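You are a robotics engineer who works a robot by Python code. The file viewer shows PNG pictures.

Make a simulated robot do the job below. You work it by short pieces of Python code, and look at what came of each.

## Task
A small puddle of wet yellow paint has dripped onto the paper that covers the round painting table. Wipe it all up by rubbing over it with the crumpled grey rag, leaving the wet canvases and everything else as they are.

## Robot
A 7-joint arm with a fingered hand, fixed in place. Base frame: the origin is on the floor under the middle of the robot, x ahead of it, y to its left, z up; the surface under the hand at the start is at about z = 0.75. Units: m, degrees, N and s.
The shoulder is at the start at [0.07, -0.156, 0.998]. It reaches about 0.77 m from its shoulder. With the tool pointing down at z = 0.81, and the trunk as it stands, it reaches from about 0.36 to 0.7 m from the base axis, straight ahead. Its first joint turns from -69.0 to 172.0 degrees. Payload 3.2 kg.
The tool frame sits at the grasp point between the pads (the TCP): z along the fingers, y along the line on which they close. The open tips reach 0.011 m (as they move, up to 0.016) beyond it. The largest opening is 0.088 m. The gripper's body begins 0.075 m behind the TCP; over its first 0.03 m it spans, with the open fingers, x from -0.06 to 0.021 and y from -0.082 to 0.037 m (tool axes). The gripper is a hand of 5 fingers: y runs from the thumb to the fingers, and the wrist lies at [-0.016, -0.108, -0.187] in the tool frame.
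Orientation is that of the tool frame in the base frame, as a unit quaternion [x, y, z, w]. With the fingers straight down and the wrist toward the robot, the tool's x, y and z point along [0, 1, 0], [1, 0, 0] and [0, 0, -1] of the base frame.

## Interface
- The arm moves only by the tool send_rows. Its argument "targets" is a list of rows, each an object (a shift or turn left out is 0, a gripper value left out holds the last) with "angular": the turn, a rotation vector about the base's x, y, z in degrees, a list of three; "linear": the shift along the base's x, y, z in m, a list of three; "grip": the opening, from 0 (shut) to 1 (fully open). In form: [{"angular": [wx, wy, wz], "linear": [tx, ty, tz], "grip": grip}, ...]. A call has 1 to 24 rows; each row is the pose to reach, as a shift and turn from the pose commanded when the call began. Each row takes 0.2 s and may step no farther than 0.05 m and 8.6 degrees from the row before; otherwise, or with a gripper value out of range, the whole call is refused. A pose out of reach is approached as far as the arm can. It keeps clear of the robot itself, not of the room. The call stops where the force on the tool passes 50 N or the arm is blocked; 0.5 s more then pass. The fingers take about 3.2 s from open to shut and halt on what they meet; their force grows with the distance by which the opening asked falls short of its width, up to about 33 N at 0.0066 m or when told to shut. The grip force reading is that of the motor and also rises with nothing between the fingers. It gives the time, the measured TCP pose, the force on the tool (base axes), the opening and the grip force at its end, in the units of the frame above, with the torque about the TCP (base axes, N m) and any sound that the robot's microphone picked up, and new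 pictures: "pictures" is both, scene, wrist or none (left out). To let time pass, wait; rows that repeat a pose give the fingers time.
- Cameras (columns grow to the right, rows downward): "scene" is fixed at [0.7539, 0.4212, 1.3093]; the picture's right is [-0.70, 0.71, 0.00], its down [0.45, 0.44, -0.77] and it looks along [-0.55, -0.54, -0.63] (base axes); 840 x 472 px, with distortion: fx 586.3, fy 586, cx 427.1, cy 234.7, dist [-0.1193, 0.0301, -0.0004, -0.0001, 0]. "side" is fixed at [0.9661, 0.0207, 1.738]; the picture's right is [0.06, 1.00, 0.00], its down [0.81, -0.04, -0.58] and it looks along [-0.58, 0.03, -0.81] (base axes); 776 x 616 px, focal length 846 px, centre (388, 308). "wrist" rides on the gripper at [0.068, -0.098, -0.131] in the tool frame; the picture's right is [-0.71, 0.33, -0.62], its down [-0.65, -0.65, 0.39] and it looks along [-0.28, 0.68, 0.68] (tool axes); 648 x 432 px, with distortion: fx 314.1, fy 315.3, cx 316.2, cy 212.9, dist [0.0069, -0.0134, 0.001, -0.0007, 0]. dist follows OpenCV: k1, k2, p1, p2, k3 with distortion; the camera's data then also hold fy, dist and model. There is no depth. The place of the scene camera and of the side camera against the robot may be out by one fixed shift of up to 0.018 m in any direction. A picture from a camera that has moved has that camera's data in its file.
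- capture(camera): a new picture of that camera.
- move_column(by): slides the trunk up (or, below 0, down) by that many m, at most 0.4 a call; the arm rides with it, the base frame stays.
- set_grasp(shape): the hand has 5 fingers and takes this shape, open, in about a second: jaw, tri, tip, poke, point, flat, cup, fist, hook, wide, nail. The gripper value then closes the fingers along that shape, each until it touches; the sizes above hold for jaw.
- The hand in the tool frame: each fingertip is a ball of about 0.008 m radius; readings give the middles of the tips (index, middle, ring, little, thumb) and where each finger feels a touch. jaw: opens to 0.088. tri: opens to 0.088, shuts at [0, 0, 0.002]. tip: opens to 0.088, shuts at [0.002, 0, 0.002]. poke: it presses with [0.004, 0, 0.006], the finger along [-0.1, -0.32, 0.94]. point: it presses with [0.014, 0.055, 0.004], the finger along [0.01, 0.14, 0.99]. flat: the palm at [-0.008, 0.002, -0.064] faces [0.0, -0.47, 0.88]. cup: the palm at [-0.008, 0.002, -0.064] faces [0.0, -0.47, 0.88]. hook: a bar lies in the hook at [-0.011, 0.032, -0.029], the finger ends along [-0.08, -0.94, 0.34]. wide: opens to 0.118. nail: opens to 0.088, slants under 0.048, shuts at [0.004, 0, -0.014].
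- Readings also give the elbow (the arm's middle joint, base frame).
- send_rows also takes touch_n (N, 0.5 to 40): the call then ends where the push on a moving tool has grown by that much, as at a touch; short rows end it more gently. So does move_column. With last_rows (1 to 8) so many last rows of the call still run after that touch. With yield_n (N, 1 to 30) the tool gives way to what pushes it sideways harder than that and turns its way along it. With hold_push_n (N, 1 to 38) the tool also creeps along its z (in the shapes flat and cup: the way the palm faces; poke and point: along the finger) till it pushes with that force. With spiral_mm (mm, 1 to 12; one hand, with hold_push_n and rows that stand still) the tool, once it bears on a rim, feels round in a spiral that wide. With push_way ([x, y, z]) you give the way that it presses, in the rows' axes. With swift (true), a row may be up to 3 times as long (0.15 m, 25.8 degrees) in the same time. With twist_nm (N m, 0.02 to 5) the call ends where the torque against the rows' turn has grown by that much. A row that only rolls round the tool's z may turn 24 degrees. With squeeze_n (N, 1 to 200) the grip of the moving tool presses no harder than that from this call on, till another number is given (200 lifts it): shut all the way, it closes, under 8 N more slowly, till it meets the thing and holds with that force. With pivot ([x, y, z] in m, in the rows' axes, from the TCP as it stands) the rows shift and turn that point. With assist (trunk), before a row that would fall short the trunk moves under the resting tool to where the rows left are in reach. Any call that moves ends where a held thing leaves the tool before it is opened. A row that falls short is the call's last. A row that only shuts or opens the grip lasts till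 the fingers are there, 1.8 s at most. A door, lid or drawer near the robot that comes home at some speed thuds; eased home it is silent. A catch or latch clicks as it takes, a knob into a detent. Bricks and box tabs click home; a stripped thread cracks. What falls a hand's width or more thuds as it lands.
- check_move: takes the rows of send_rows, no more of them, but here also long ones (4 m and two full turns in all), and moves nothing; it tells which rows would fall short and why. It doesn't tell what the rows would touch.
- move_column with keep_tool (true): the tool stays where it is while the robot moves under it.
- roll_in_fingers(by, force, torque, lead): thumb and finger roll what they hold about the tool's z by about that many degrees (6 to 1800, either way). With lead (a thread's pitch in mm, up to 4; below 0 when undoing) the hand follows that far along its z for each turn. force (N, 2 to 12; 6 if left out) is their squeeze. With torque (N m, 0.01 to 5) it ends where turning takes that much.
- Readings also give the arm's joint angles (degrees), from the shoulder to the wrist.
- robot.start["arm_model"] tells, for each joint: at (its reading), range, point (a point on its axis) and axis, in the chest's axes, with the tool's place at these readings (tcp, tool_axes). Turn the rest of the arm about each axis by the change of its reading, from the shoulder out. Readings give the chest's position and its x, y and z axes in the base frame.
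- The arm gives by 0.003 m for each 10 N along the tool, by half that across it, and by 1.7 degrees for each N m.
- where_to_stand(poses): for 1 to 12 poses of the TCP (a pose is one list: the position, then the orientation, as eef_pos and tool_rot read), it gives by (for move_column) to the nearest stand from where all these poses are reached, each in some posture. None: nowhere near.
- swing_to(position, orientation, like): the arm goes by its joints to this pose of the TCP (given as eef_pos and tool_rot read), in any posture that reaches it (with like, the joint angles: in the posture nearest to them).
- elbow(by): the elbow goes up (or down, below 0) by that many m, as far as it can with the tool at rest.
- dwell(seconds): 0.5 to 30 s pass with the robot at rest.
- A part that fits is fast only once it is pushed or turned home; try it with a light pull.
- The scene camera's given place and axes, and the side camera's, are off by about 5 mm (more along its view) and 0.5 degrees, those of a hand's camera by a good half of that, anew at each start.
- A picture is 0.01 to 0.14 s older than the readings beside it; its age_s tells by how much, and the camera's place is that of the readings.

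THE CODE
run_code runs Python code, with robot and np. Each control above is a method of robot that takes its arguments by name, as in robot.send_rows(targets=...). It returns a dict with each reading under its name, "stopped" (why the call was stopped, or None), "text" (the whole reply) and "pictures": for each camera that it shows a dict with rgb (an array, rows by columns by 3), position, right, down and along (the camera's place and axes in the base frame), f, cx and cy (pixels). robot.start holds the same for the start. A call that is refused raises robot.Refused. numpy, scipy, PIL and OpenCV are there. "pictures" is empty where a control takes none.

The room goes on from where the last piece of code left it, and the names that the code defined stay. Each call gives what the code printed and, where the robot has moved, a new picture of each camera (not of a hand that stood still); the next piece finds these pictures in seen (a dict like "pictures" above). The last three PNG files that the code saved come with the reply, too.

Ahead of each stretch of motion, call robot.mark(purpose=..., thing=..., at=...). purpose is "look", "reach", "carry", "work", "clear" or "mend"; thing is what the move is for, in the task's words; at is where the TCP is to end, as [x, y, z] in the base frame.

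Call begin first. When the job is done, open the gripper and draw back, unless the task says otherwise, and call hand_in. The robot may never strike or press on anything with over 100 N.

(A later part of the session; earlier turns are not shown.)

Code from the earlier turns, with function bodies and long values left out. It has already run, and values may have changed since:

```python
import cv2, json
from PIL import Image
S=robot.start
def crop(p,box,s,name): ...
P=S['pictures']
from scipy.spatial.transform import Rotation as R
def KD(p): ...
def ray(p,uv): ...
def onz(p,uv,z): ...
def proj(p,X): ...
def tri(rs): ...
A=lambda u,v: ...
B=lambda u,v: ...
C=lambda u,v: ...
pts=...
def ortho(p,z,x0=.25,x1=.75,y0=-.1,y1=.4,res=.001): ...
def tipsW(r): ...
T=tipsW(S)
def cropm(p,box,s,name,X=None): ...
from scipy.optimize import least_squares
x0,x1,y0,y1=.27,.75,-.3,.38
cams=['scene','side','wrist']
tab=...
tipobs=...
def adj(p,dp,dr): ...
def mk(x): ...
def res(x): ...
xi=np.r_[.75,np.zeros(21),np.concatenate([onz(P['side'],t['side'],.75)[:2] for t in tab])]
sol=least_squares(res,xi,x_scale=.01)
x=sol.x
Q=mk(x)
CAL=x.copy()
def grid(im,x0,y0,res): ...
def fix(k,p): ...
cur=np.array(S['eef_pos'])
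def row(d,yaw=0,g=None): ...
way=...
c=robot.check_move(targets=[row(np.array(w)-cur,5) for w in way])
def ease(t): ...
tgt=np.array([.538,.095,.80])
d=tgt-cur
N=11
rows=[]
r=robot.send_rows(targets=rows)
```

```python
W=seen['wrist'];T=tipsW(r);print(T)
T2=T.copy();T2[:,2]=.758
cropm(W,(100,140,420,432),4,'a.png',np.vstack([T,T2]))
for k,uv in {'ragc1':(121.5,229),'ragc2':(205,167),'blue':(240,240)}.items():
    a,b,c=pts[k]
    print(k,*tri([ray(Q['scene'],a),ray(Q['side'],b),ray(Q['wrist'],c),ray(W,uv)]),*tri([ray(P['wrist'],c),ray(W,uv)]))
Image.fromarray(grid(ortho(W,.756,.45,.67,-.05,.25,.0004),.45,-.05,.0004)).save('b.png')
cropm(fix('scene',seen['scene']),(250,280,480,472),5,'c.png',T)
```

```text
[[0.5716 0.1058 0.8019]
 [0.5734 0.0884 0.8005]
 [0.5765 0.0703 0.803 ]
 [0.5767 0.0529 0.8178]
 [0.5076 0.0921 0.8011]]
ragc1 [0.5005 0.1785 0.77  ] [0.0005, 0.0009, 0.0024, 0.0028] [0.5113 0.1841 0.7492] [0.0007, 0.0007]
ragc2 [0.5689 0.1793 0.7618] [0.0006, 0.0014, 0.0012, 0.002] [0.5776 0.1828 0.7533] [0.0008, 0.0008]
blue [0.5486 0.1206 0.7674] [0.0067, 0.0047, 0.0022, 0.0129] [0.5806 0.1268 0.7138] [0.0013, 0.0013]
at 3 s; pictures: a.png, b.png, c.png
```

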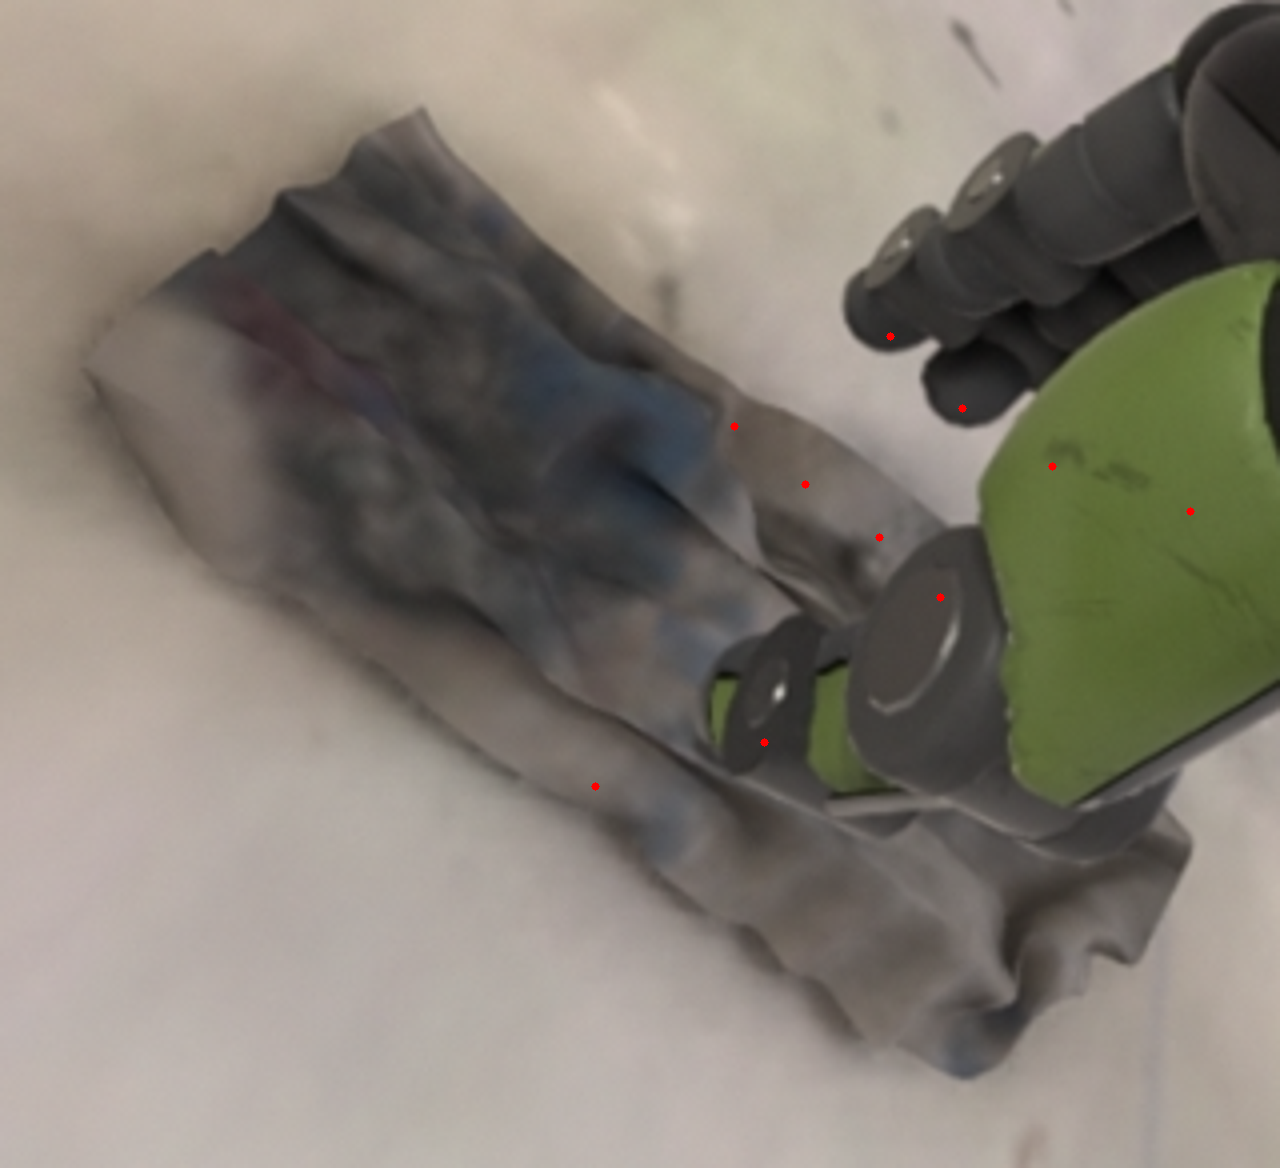

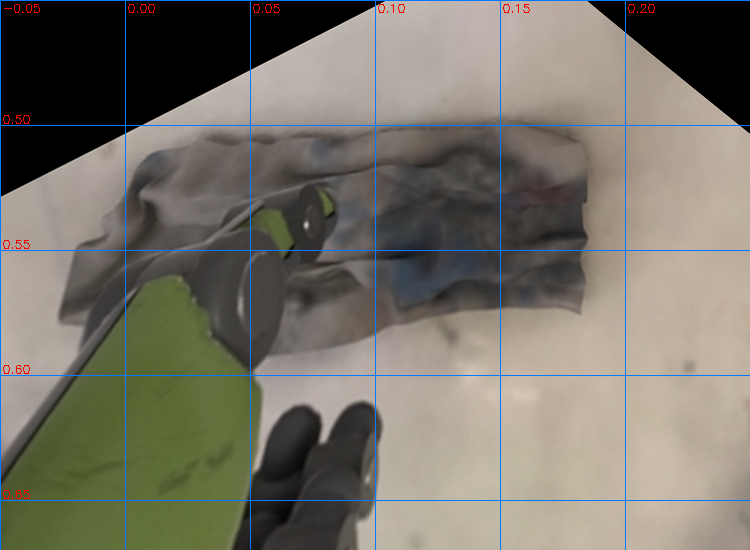

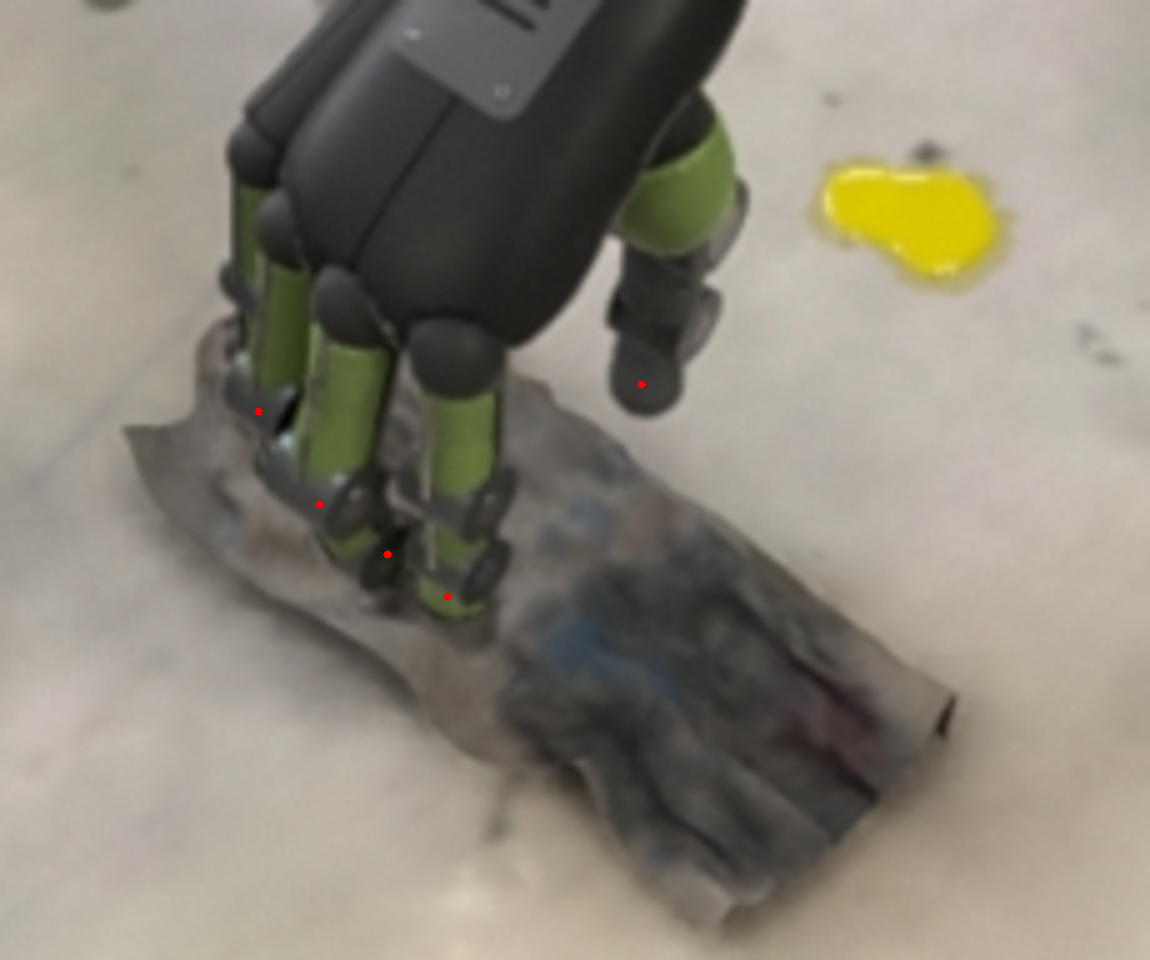

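```python
robot.mark(purpose='reach',thing='crumpled grey rag',at=[.540,.095,.765])
rows=[row([-.001*min(1,i/4),0,-.005*i]) for i in range(1,10)]
r=robot.send_rows(targets=rows,touch_n=3);print(r['text'])
```

```text
t: 5.6
eef_pos: [0.5378, 0.0947, 0.7627]
tool_rot: [0.676, 0.737, 0.0, 0.0]
ft_force: [-0.4, -0.6, 0.4]
ft_torque: [-0.02, -0.03, 0.02]
grip_width: 0.0477
grasp_force: 0.0
shape: jaw
fingertips: [[0.0081, 0.0318, 0.0024], [-0.0094, 0.0321, 0.0037], [-0.0277, 0.0336, 0.0012], [-0.0452, 0.033, -0.0139], [-0.0001, -0.0331, 0.0032]]
joint angles: [114.6, 8.1, 54.0, 90.5, 74.4, 50.5, -92.3]
elbow: [0.3029, -0.1691, 1.0858]
joints allow a turn about the tool's z of: [70.0, -40.0]
trunk travel left (down, up): [-0.624, 0.216]
chest position: [0.0002, -0.001, 0.9978]
chest axes: [[1.0, 0.0, -0.0008], [0.0, 1.0, 0.0005], [0.0008, -0.0005, 1.0]]
stopped in row 9: the force on the tool changed by as much as was asked; the commanded pose now lies on the row's line, as far along as the tool got
at 6 s; pictures: scene, wrist, side
```

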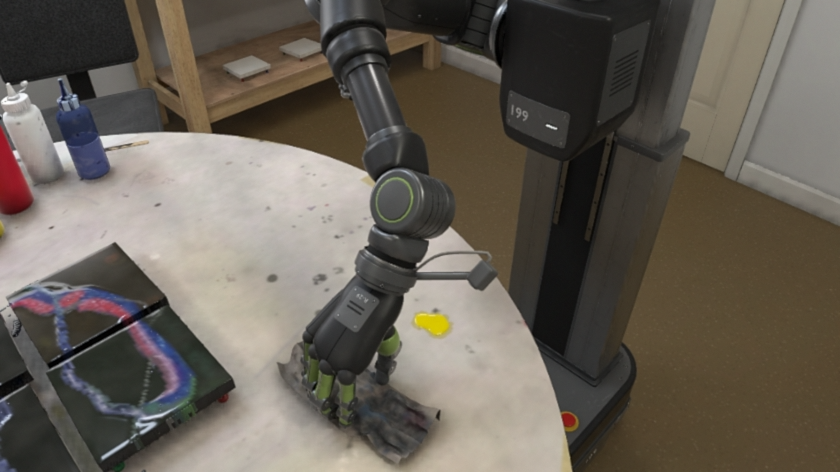

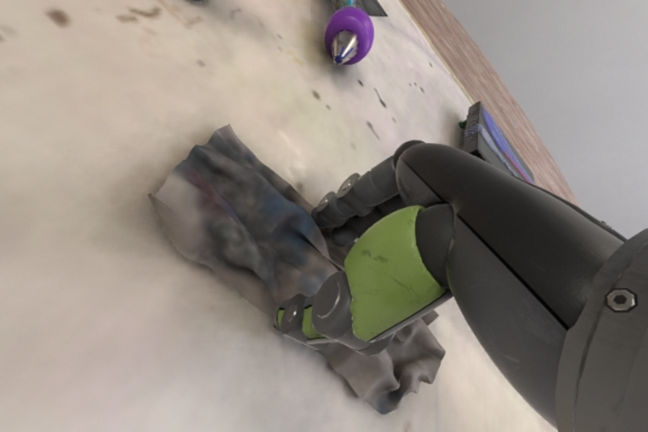

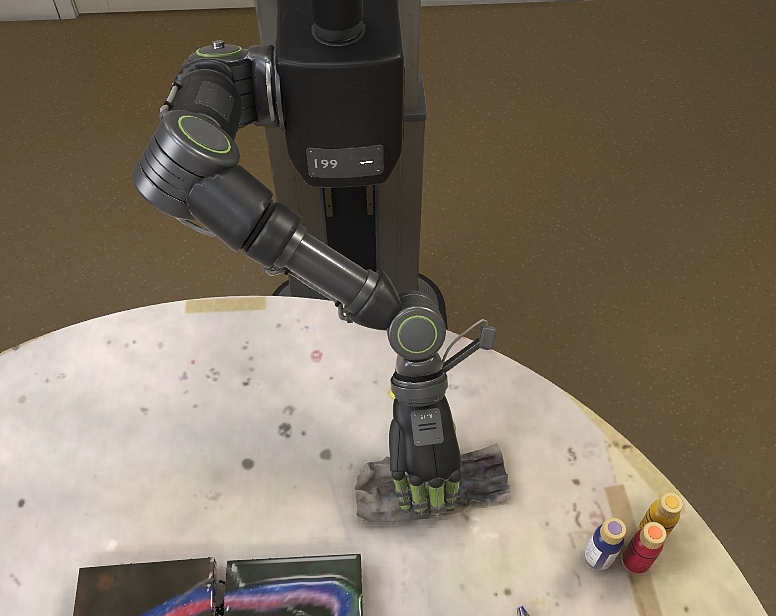

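```python
robot.mark(purpose='reach',thing='crumpled grey rag',at=[.538,.095,.762])
r=robot.send_rows(targets=[row([0,0,0],0,.55),row([0,0,0],0,0),row([0,0,0],0,0),row([0,0,0],0,0)],hold_push_n=3);print(r['text'])
```

```text
t: 9.7
eef_pos: [0.5367, 0.0956, 0.7644]
tool_rot: [0.676, 0.737, 0.0, 0.0]
ft_force: [-0.2, 0.0, 3.3]
mean force: [-0.31, 0.07, 3.25]
ft_torque: [-0.04, -0.02, -0.02]
grip_width: 0.0007
grasp_force: 33.2
shape: jaw
fingertips: [[0.008, 0.0117, 0.0016], [-0.0094, 0.0059, 0.0047], [-0.028, 0.0078, 0.0], [-0.0456, 0.0352, -0.0143], [0.0015, -0.0015, 0.0008]]
joint angles: [114.9, 8.2, 54.1, 90.8, 74.4, 50.5, -92.3]
elbow: [0.3043, -0.1691, 1.0876]
joints allow a turn about the tool's z of: [70.0, -40.0]
trunk travel left (down, up): [-0.624, 0.216]
chest position: [-0.0004, -0.0009, 0.9979]
chest axes: [[1.0, 0.0001, -0.0002], [-0.0001, 1.0, 0.0004], [0.0002, -0.0004, 1.0]]
at 10 s; pictures: scene, wrist, side
```

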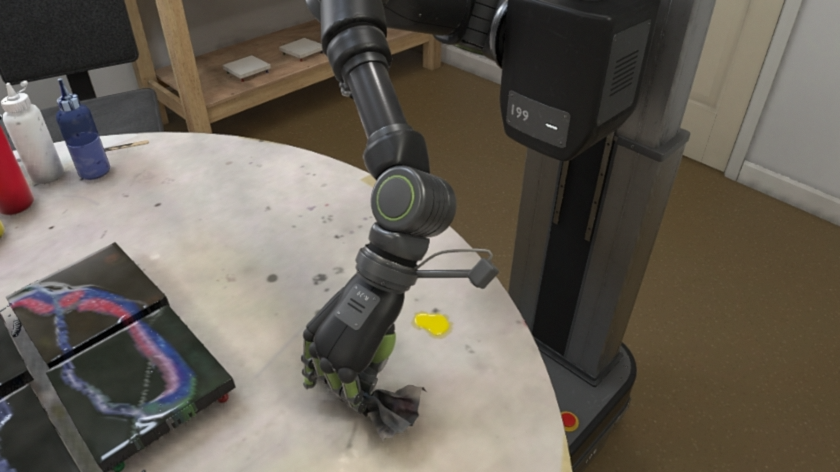

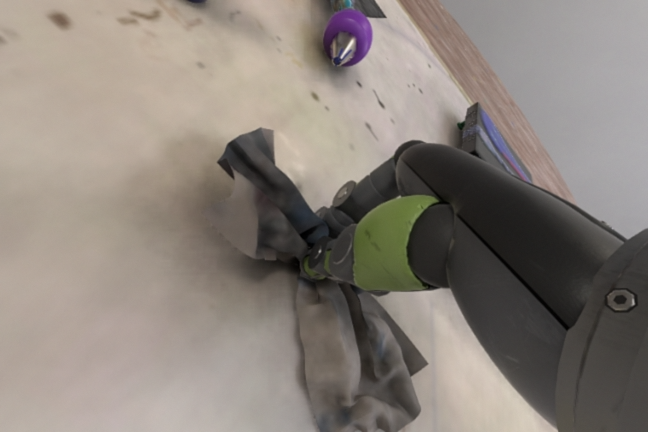

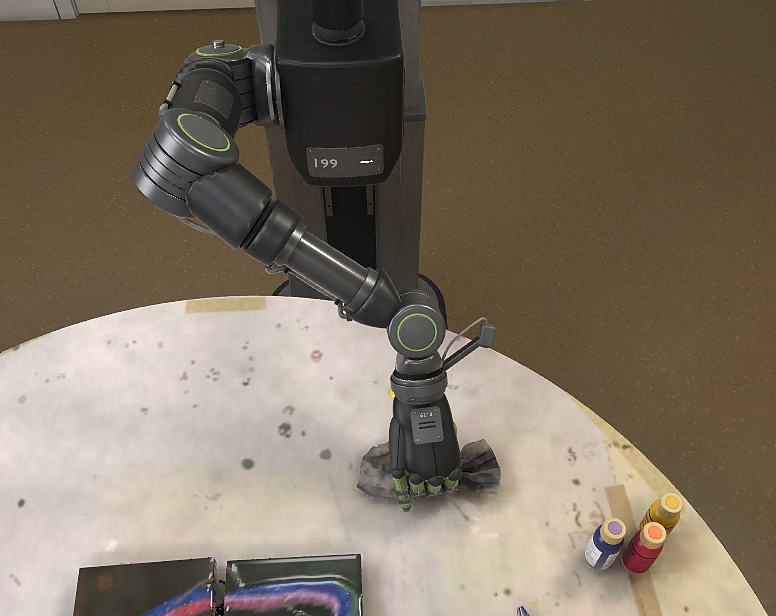

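```python
T=tipsW(r);print(T)
cropm(seen['wrist'],(170,110,470,432),4,'a.png',T)
cropm(fix('scene',seen['scene']),(280,320,460,460),7,'b.png')
cropm(fix('side',seen['side']),(340,410,520,540),7,'c.png')
```

```text
[[0.5477 0.1046 0.7628]
 [0.5434 0.0867 0.7597]
 [0.5469 0.0684 0.7644]
 [0.5757 0.0532 0.7787]
 [0.5351 0.097  0.7636]]
at 10 s; pictures: a.png, b.png, c.png
```

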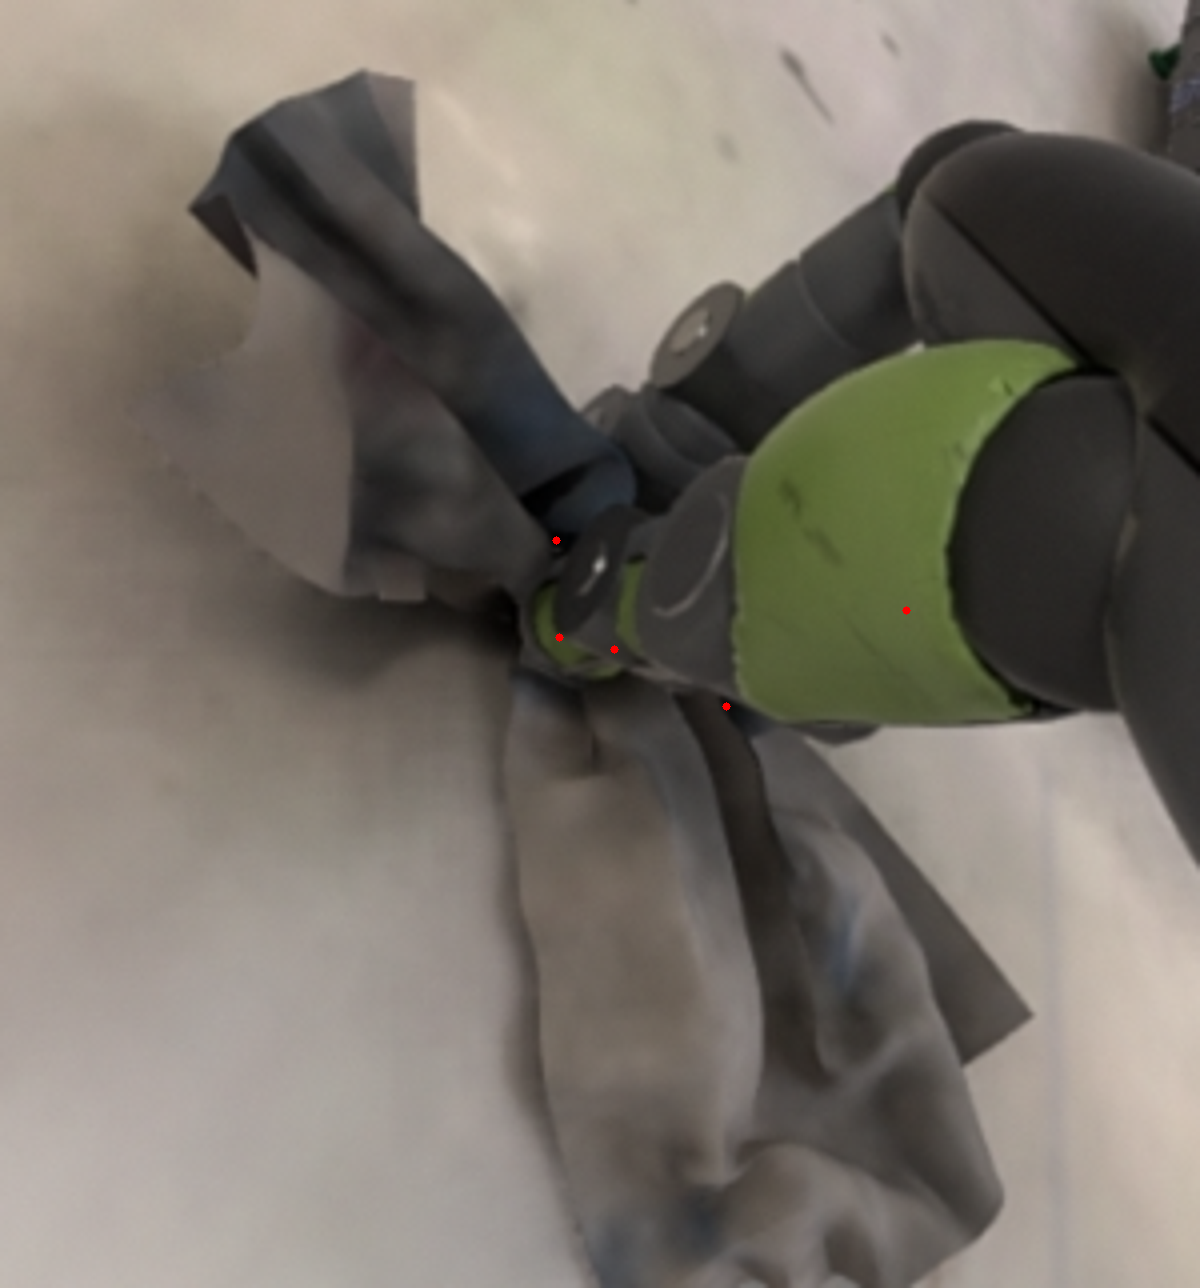

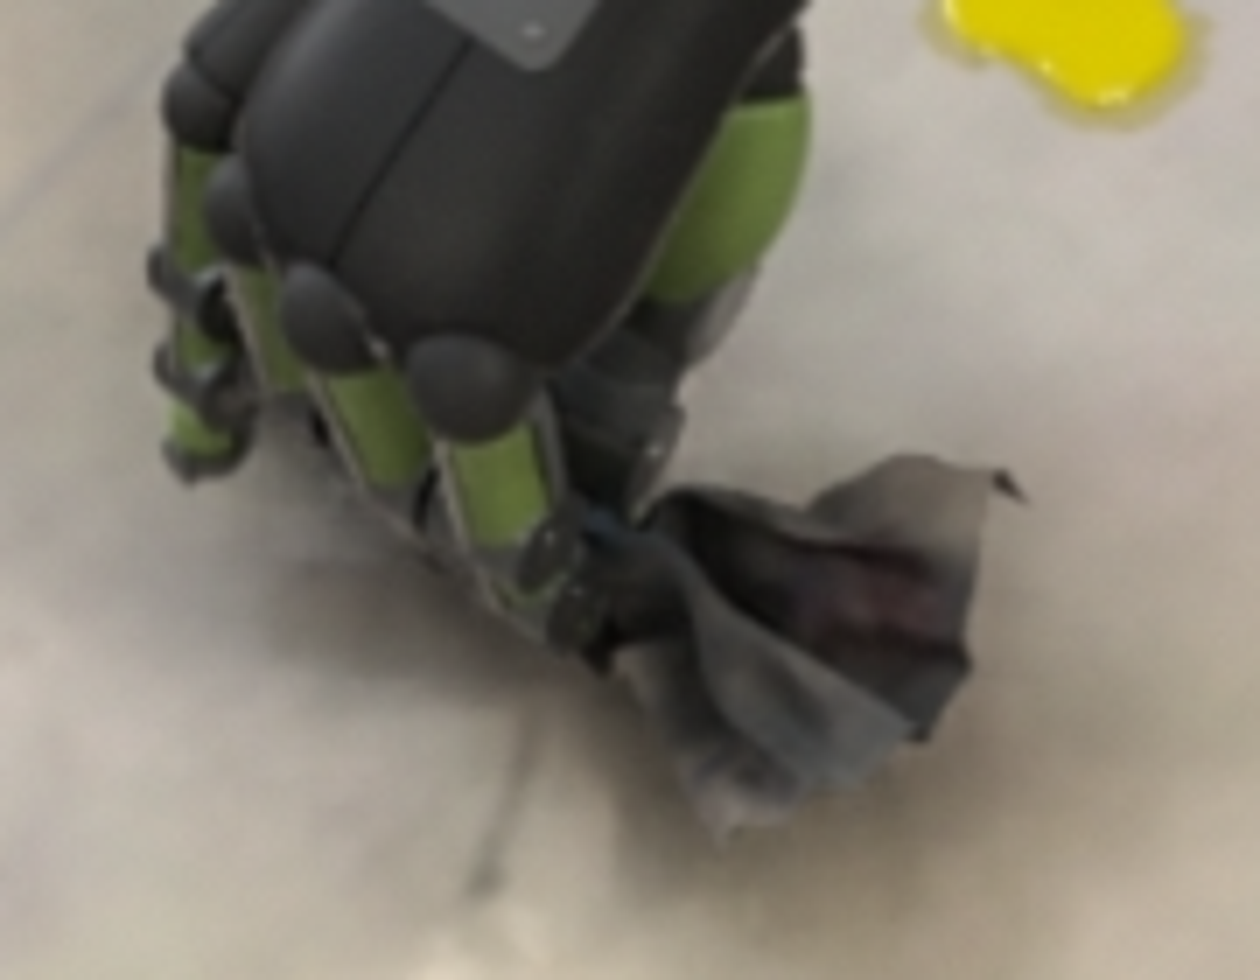

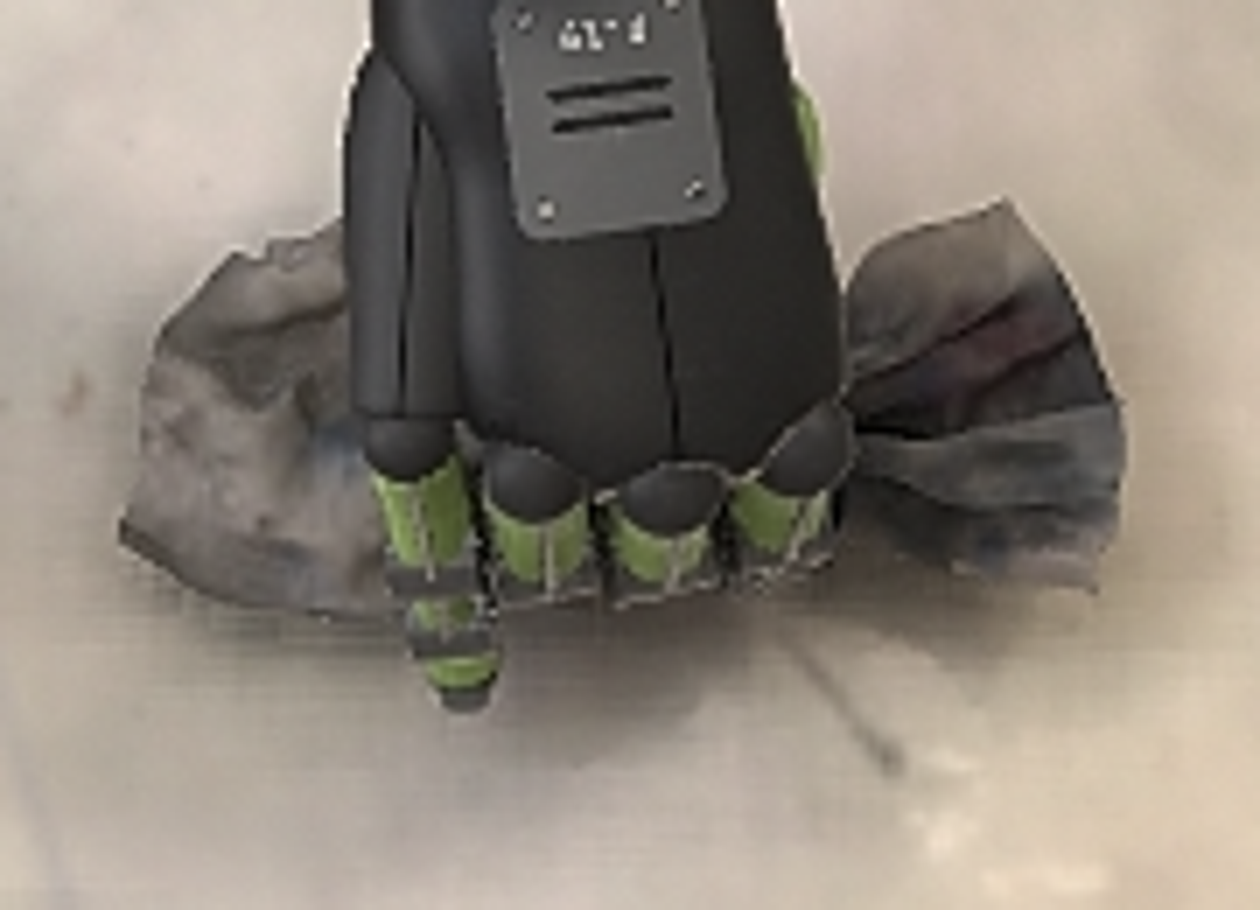

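```python
cur=np.array(r['eef_pos']);tgt=np.array([.405,.085,.80]);d=tgt-cur
N=10;rows=[]
for i in range(1,N+1):
    t=i/N;e=ease(max(0,(t-.1)/.9));ez=ease(min(1,t*2.2))
    rows.append(row([d[0]*e,d[1]*e,d[2]*ez+.012*np.sin(np.pi*t)**2]))
robot.mark(purpose='carry',thing='crumpled grey rag',at=[.405,.085,.765])
r=robot.send_rows(targets=rows,pictures='both');print(r['text'])
T=tipsW(r)
cropm(r['pictures']['wrist'],(170,110,470,432),4,'a.png',T)
cropm(fix('scene',r['pictures']['scene']),(340,230,520,370),7,'b.png')
```

```text
t: 12.9
eef_pos: [0.4067, 0.0856, 0.8002]
tool_rot: [0.676, 0.737, 0.0, -0.001]
ft_force: [0.2, 0.9, 0.5]
ft_torque: [-0.01, 0.03, 0.01]
grip_width: 0.0002
grasp_force: 32.3
shape: jaw
fingertips: [[0.0079, 0.0134, 0.0024], [-0.0105, 0.0068, 0.0058], [-0.028, 0.0078, 0.0], [-0.0447, 0.0448, -0.0185], [0.0007, -0.0001, -0.0002]]
joint angles: [129.5, 15.5, 58.5, 123.1, 73.0, 60.3, -72.6]
elbow: [0.2688, -0.2002, 1.1426]
joints allow a turn about the tool's z of: [310.0, -50.0]
trunk travel left (down, up): [-0.624, 0.216]
chest position: [0.0, -0.001, 0.9978]
chest axes: [[1.0, 0.0, -0.0006], [0.0, 1.0, 0.0005], [0.0006, -0.0005, 1.0]]
at 13 s; pictures: scene, wrist, side, a.png, b.png
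```

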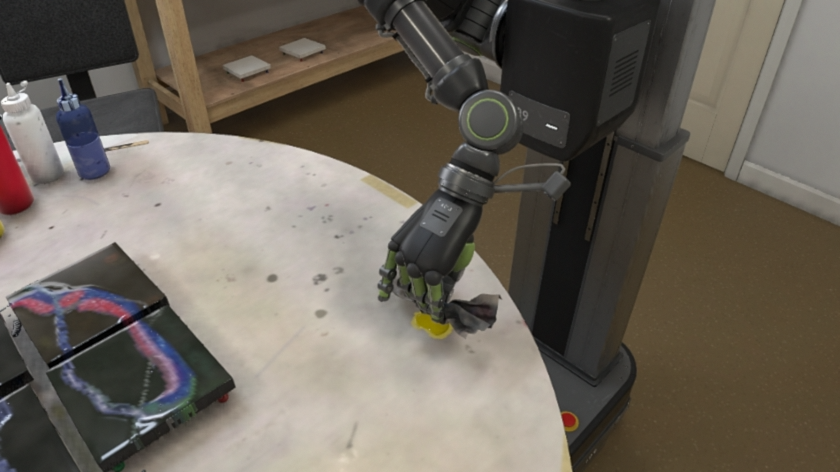

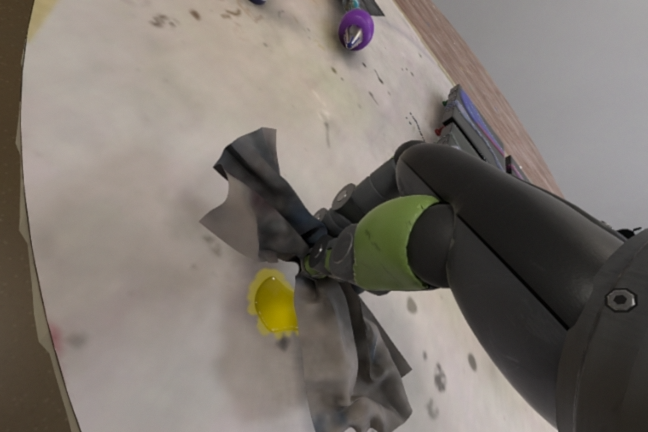

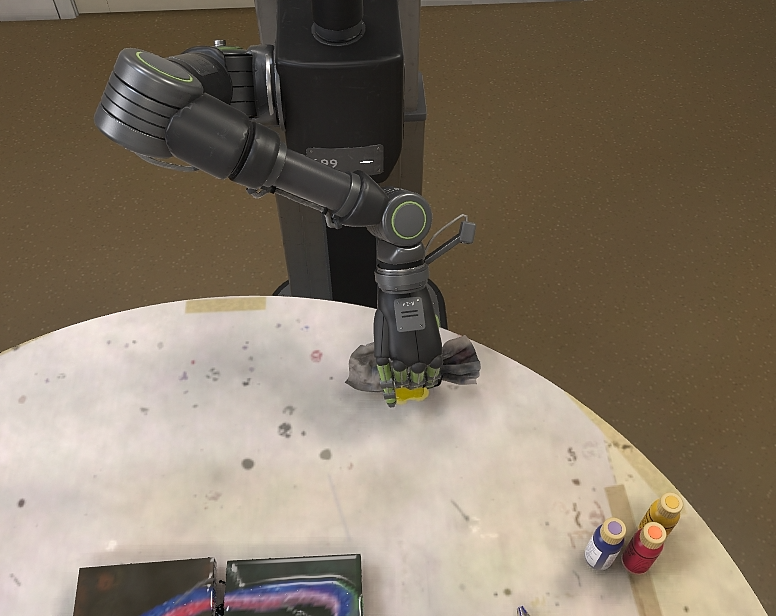

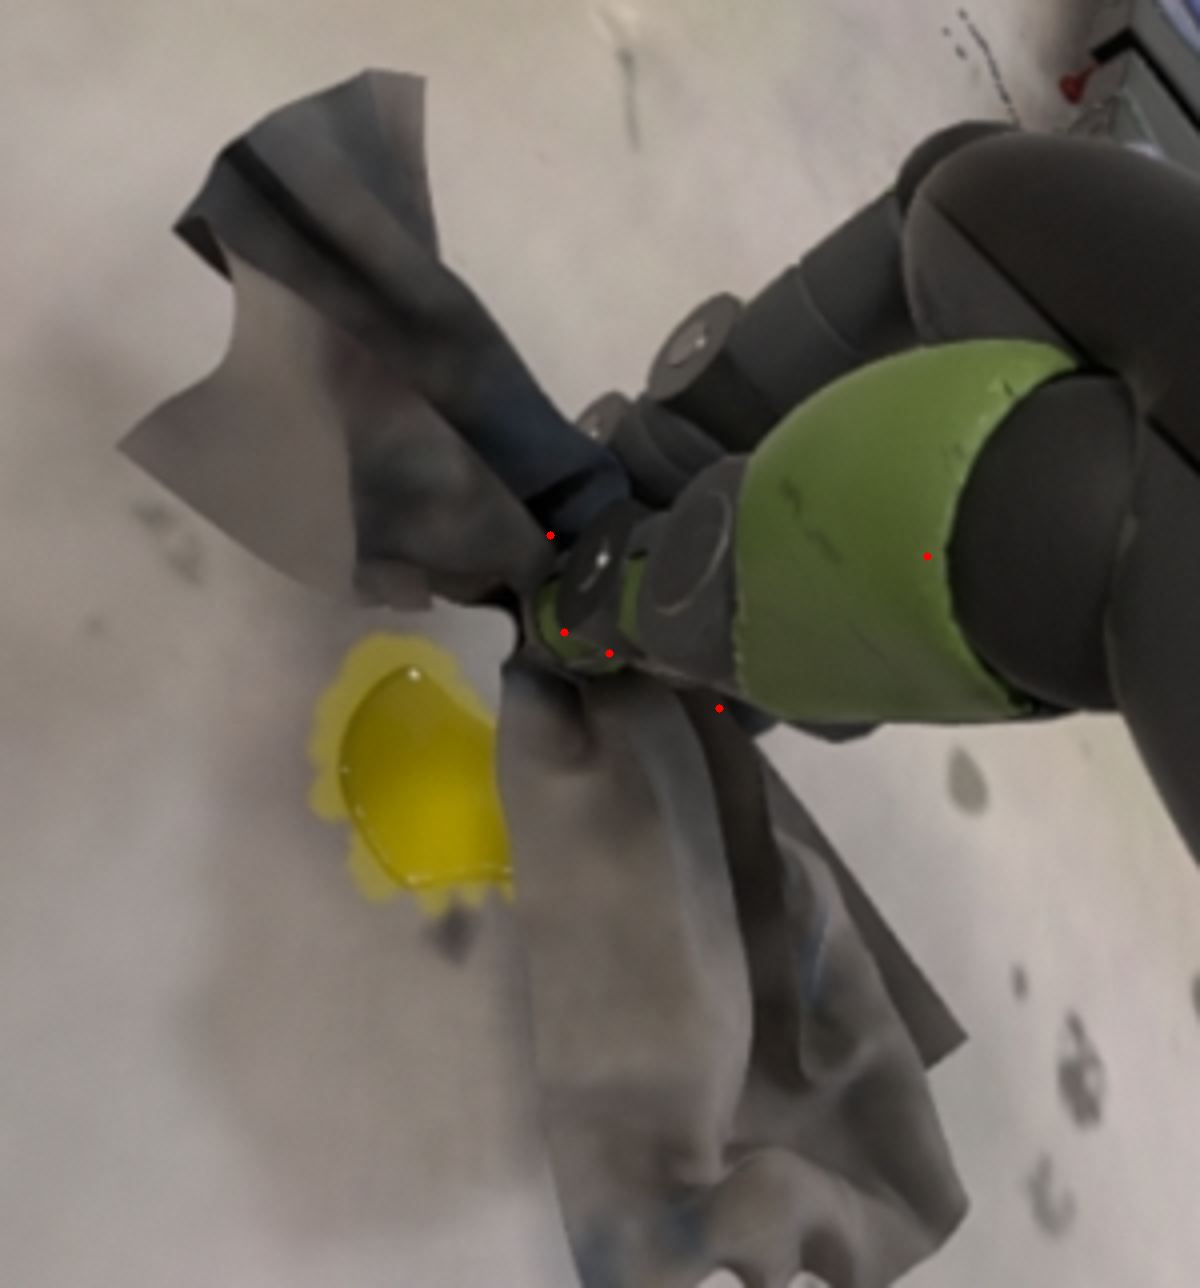

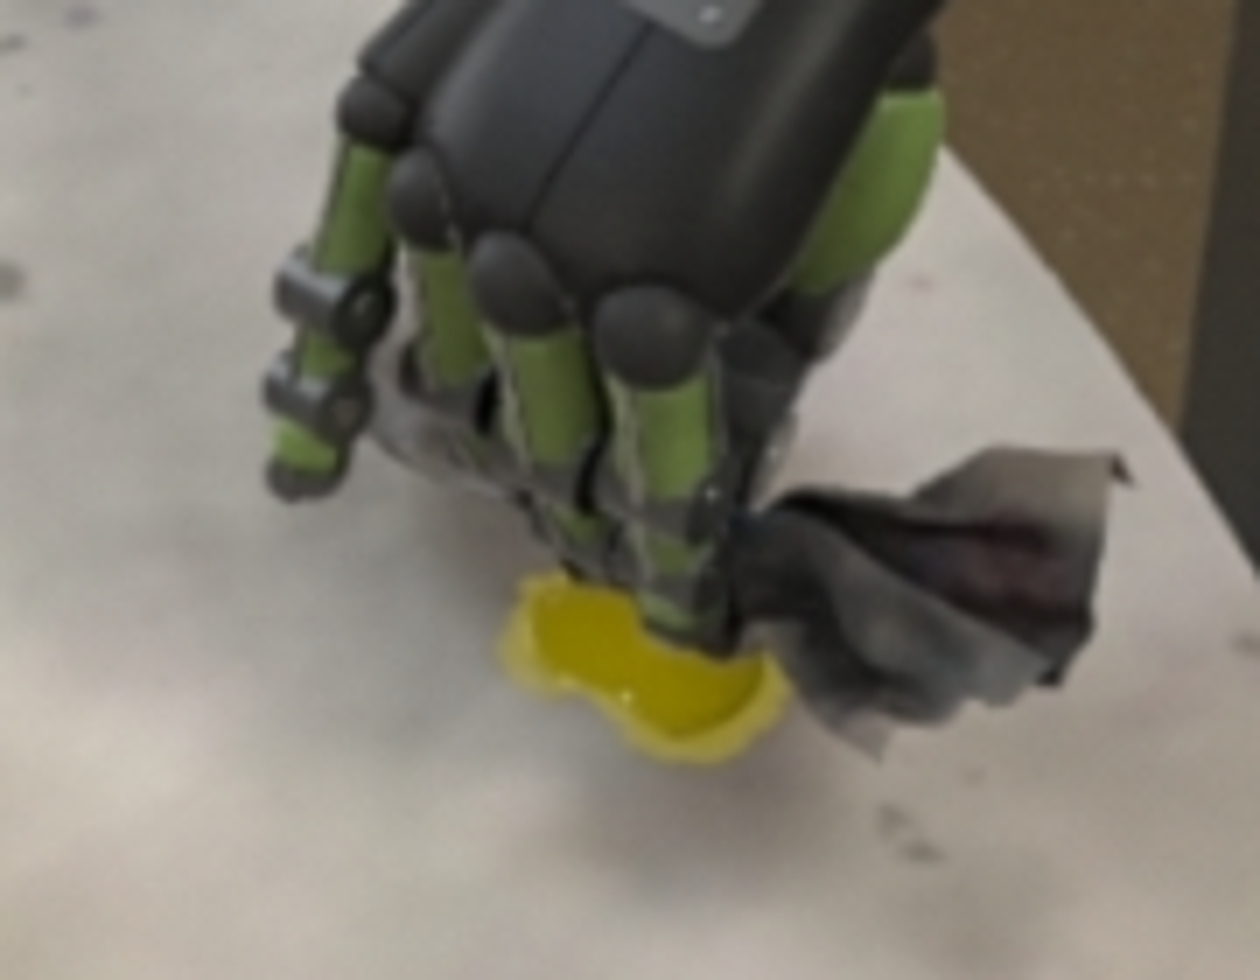

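```python
robot.mark(purpose='work',thing='puddle of wet yellow paint',at=[.40,.085,.765])
rows=[row([-.006*min(1,i/5),0,-.005*i]) for i in range(1,9)]
r=robot.send_rows(targets=rows,touch_n=2.5);print(r['text'])
cur=np.array(r['eef_pos'])
if cur[2]<.775:
    c0=np.array([.396,.082]);rows=[]
    for i in range(1,25):
        a=2*np.pi*i/12;rad=min(1,i/5)*(.018+.012*i/24)
        p=c0+rad*np.array([np.cos(a),np.sin(a)])
        rows.append(row([p[0]-cur[0],p[1]-cur[1],0]))
    robot.mark(purpose='work',thing='puddle of wet yellow paint',at=[float(p[0]),float(p[1]),.764])
    r=robot.send_rows(targets=rows,hold_push_n=5,pictures='both');print(r['text'])
    cropm(r['pictures']['wrist'],(120,110,470,432),3,'a.png')
    cropm(fix('scene',r['pictures']['scene']),(340,250,520,390),7,'b.png')
```

```text
t: 15.2
eef_pos: [0.3985, 0.0846, 0.764]
tool_rot: [0.676, 0.737, 0.0, -0.001]
ft_force: [-1.1, -0.4, 0.7]
ft_torque: [0.03, 0.0, 0.02]
grip_width: 0.0002
grasp_force: 33.0
shape: jaw
fingertips: [[0.0079, 0.0134, 0.0024], [-0.0105, 0.0068, 0.0058], [-0.028, 0.0078, 0.0], [-0.0451, 0.0431, -0.0178], [0.0007, -0.0001, -0.0002]]
joint angles: [126.0, 12.1, 55.3, 123.5, 66.6, 59.4, -66.0]
elbow: [0.2788, -0.1878, 1.1323]
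joints allow a turn about the tool's z of: [310.0, -50.0]
trunk travel left (down, up): [-0.624, 0.216]
chest position: [-0.0002, -0.001, 0.9978]
chest axes: [[1.0, 0.0, -0.0004], [0.0, 1.0, 0.0005], [0.0004, -0.0005, 1.0]]
stopped in row 8: the force on the tool changed by as much as was asked; the commanded pose now lies on the row's line, as far along as the tool got
t: 20.8
eef_pos: [0.4283, 0.0828, 0.7652]
tool_rot: [0.677, 0.736, -0.001, 0.001]
ft_force: [1.0, -1.7, 5.8]
ft_torque: [-0.08, -0.08, -0.01]
grip_width: 0.0002
grasp_force: 33.1
shape: jaw
fingertips: [[0.0079, 0.0134, 0.0024], [-0.0105, 0.0068, 0.0058], [-0.028, 0.0078, 0.0], [-0.0451, 0.0431, -0.0178], [0.0007, -0.0001, -0.0002]]
joint angles: [126.3, 11.6, 52.7, 118.5, 68.0, 55.6, -70.1]
elbow: [0.2798, -0.1824, 1.1313]
joints allow a turn about the tool's z of: [320.0, -40.0]
trunk travel left (down, up): [-0.624, 0.216]
chest position: [-0.0004, -0.0012, 0.9979]
chest axes: [[1.0, -0.0002, -0.0001], [0.0002, 1.0, 0.0006], [0.0001, -0.0006, 1.0]]
at 21 s; pictures: scene, wrist, side, a.png, b.png
```

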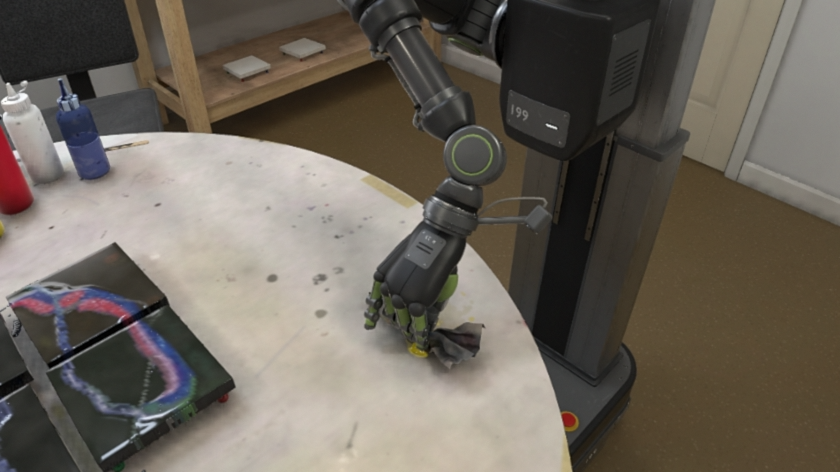

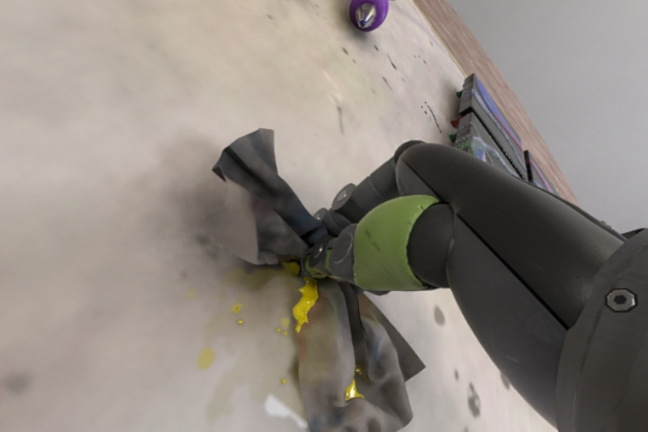

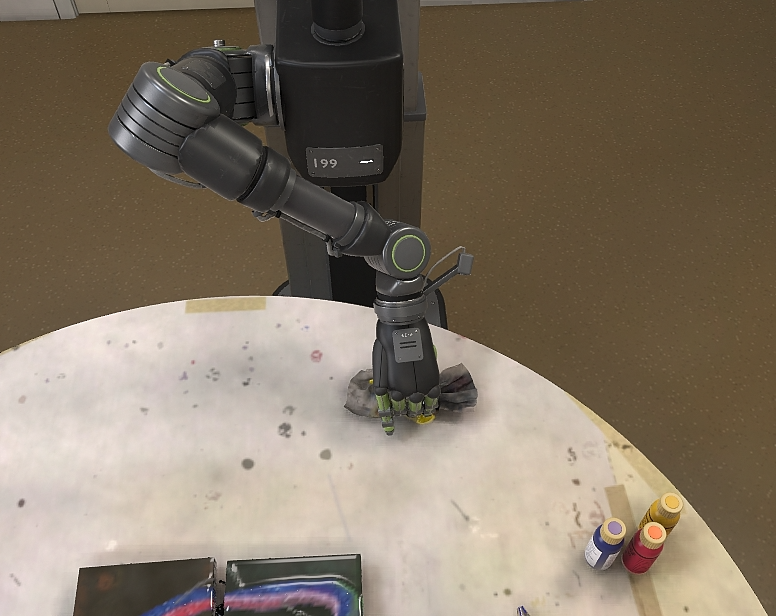

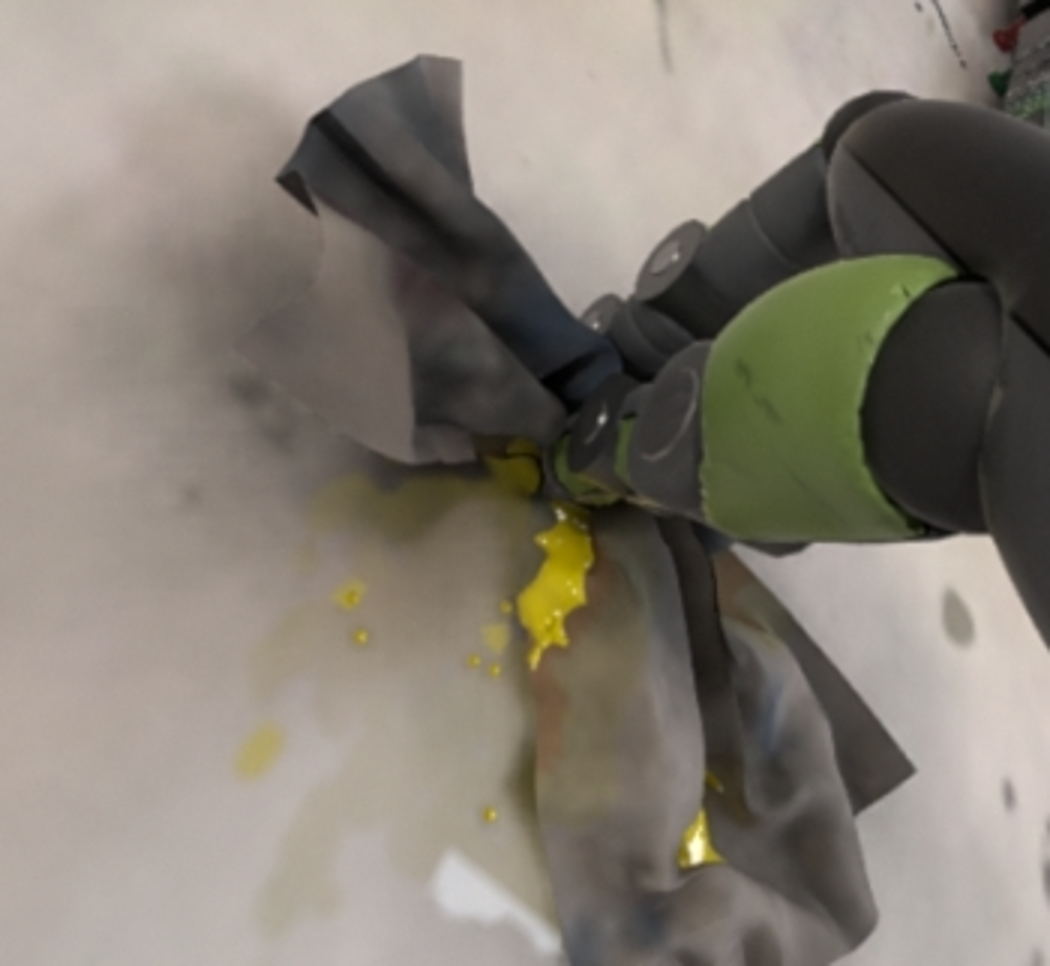

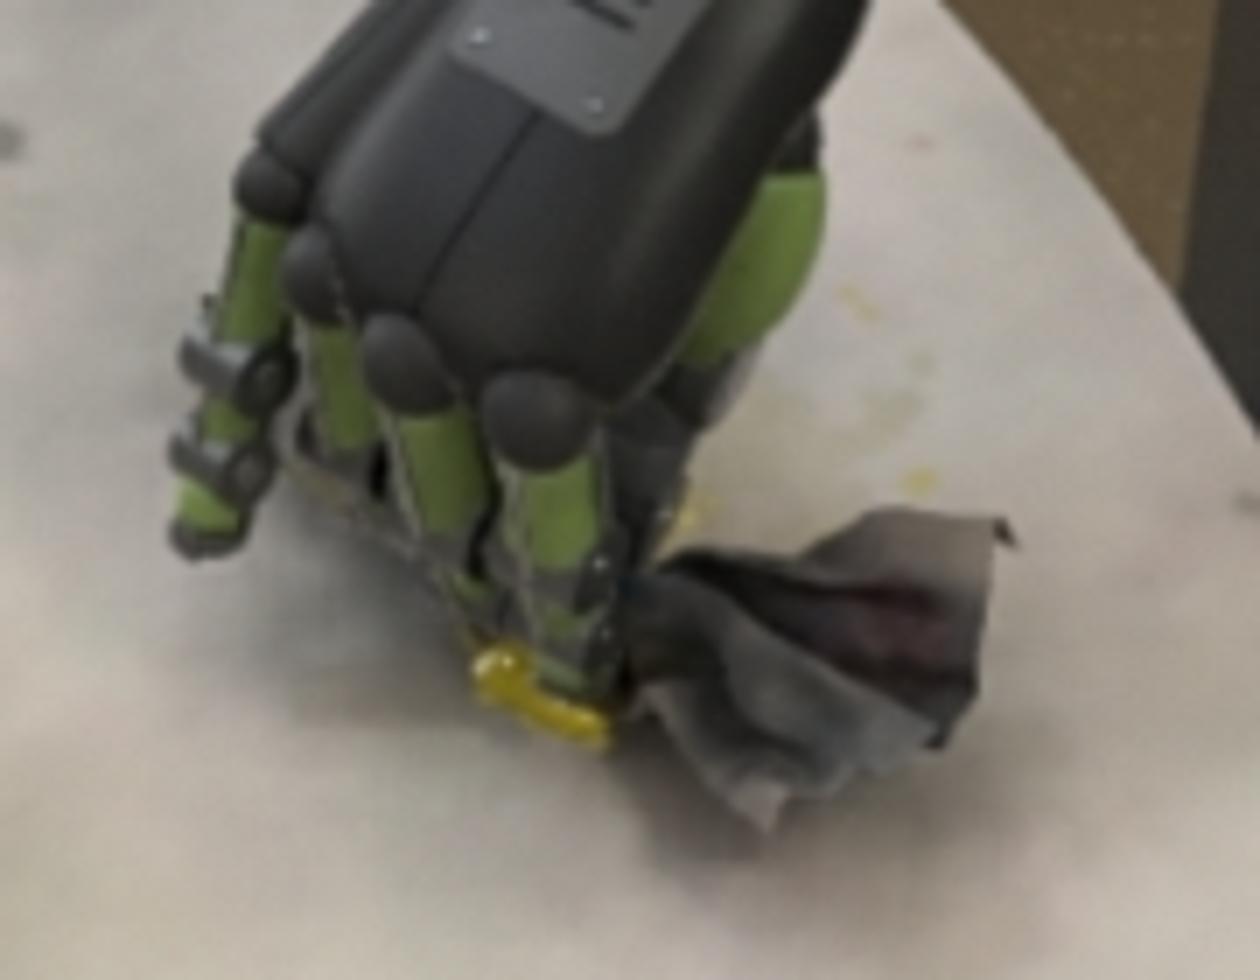

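```python
def wfix(p):
    # same mount error as fitted at the start (tool only yawed 5 deg)
    return adj(p,CAL[16:19],CAL[19:22])
def avg(k,n=4):
    ps=[]
    for i in range(n):
        c=robot.capture(camera=k); ps.append(c['pictures'][k] if 'pictures' in c else c)
    p=dict(ps[-1]);p['rgb']=np.mean([q['rgb'].astype(np.float32) for q in ps],0).round().astype(np.uint8)
    return wfix(p) if k=='wrist' else fix(k,p)
ZT=.7545
def views(name='a.png',box=(.31,.51,-.04,.17),res=.0004,n=4):
    V={k:avg(k,n) for k in cams}
    Image.fromarray(np.hstack([grid(ortho(V[k],ZT if k!='wrist' else .752,*box,res),box[0],box[2],res) for k in cams])).save(name)
    return V
V=views()
cropm(V['side'],(330,340,500,460),7,'b.png')
cropm(V['wrist'],(160,230,440,432),5,'c.png')
```

```text
at 27 s; pictures: a.png, b.png, c.png
```

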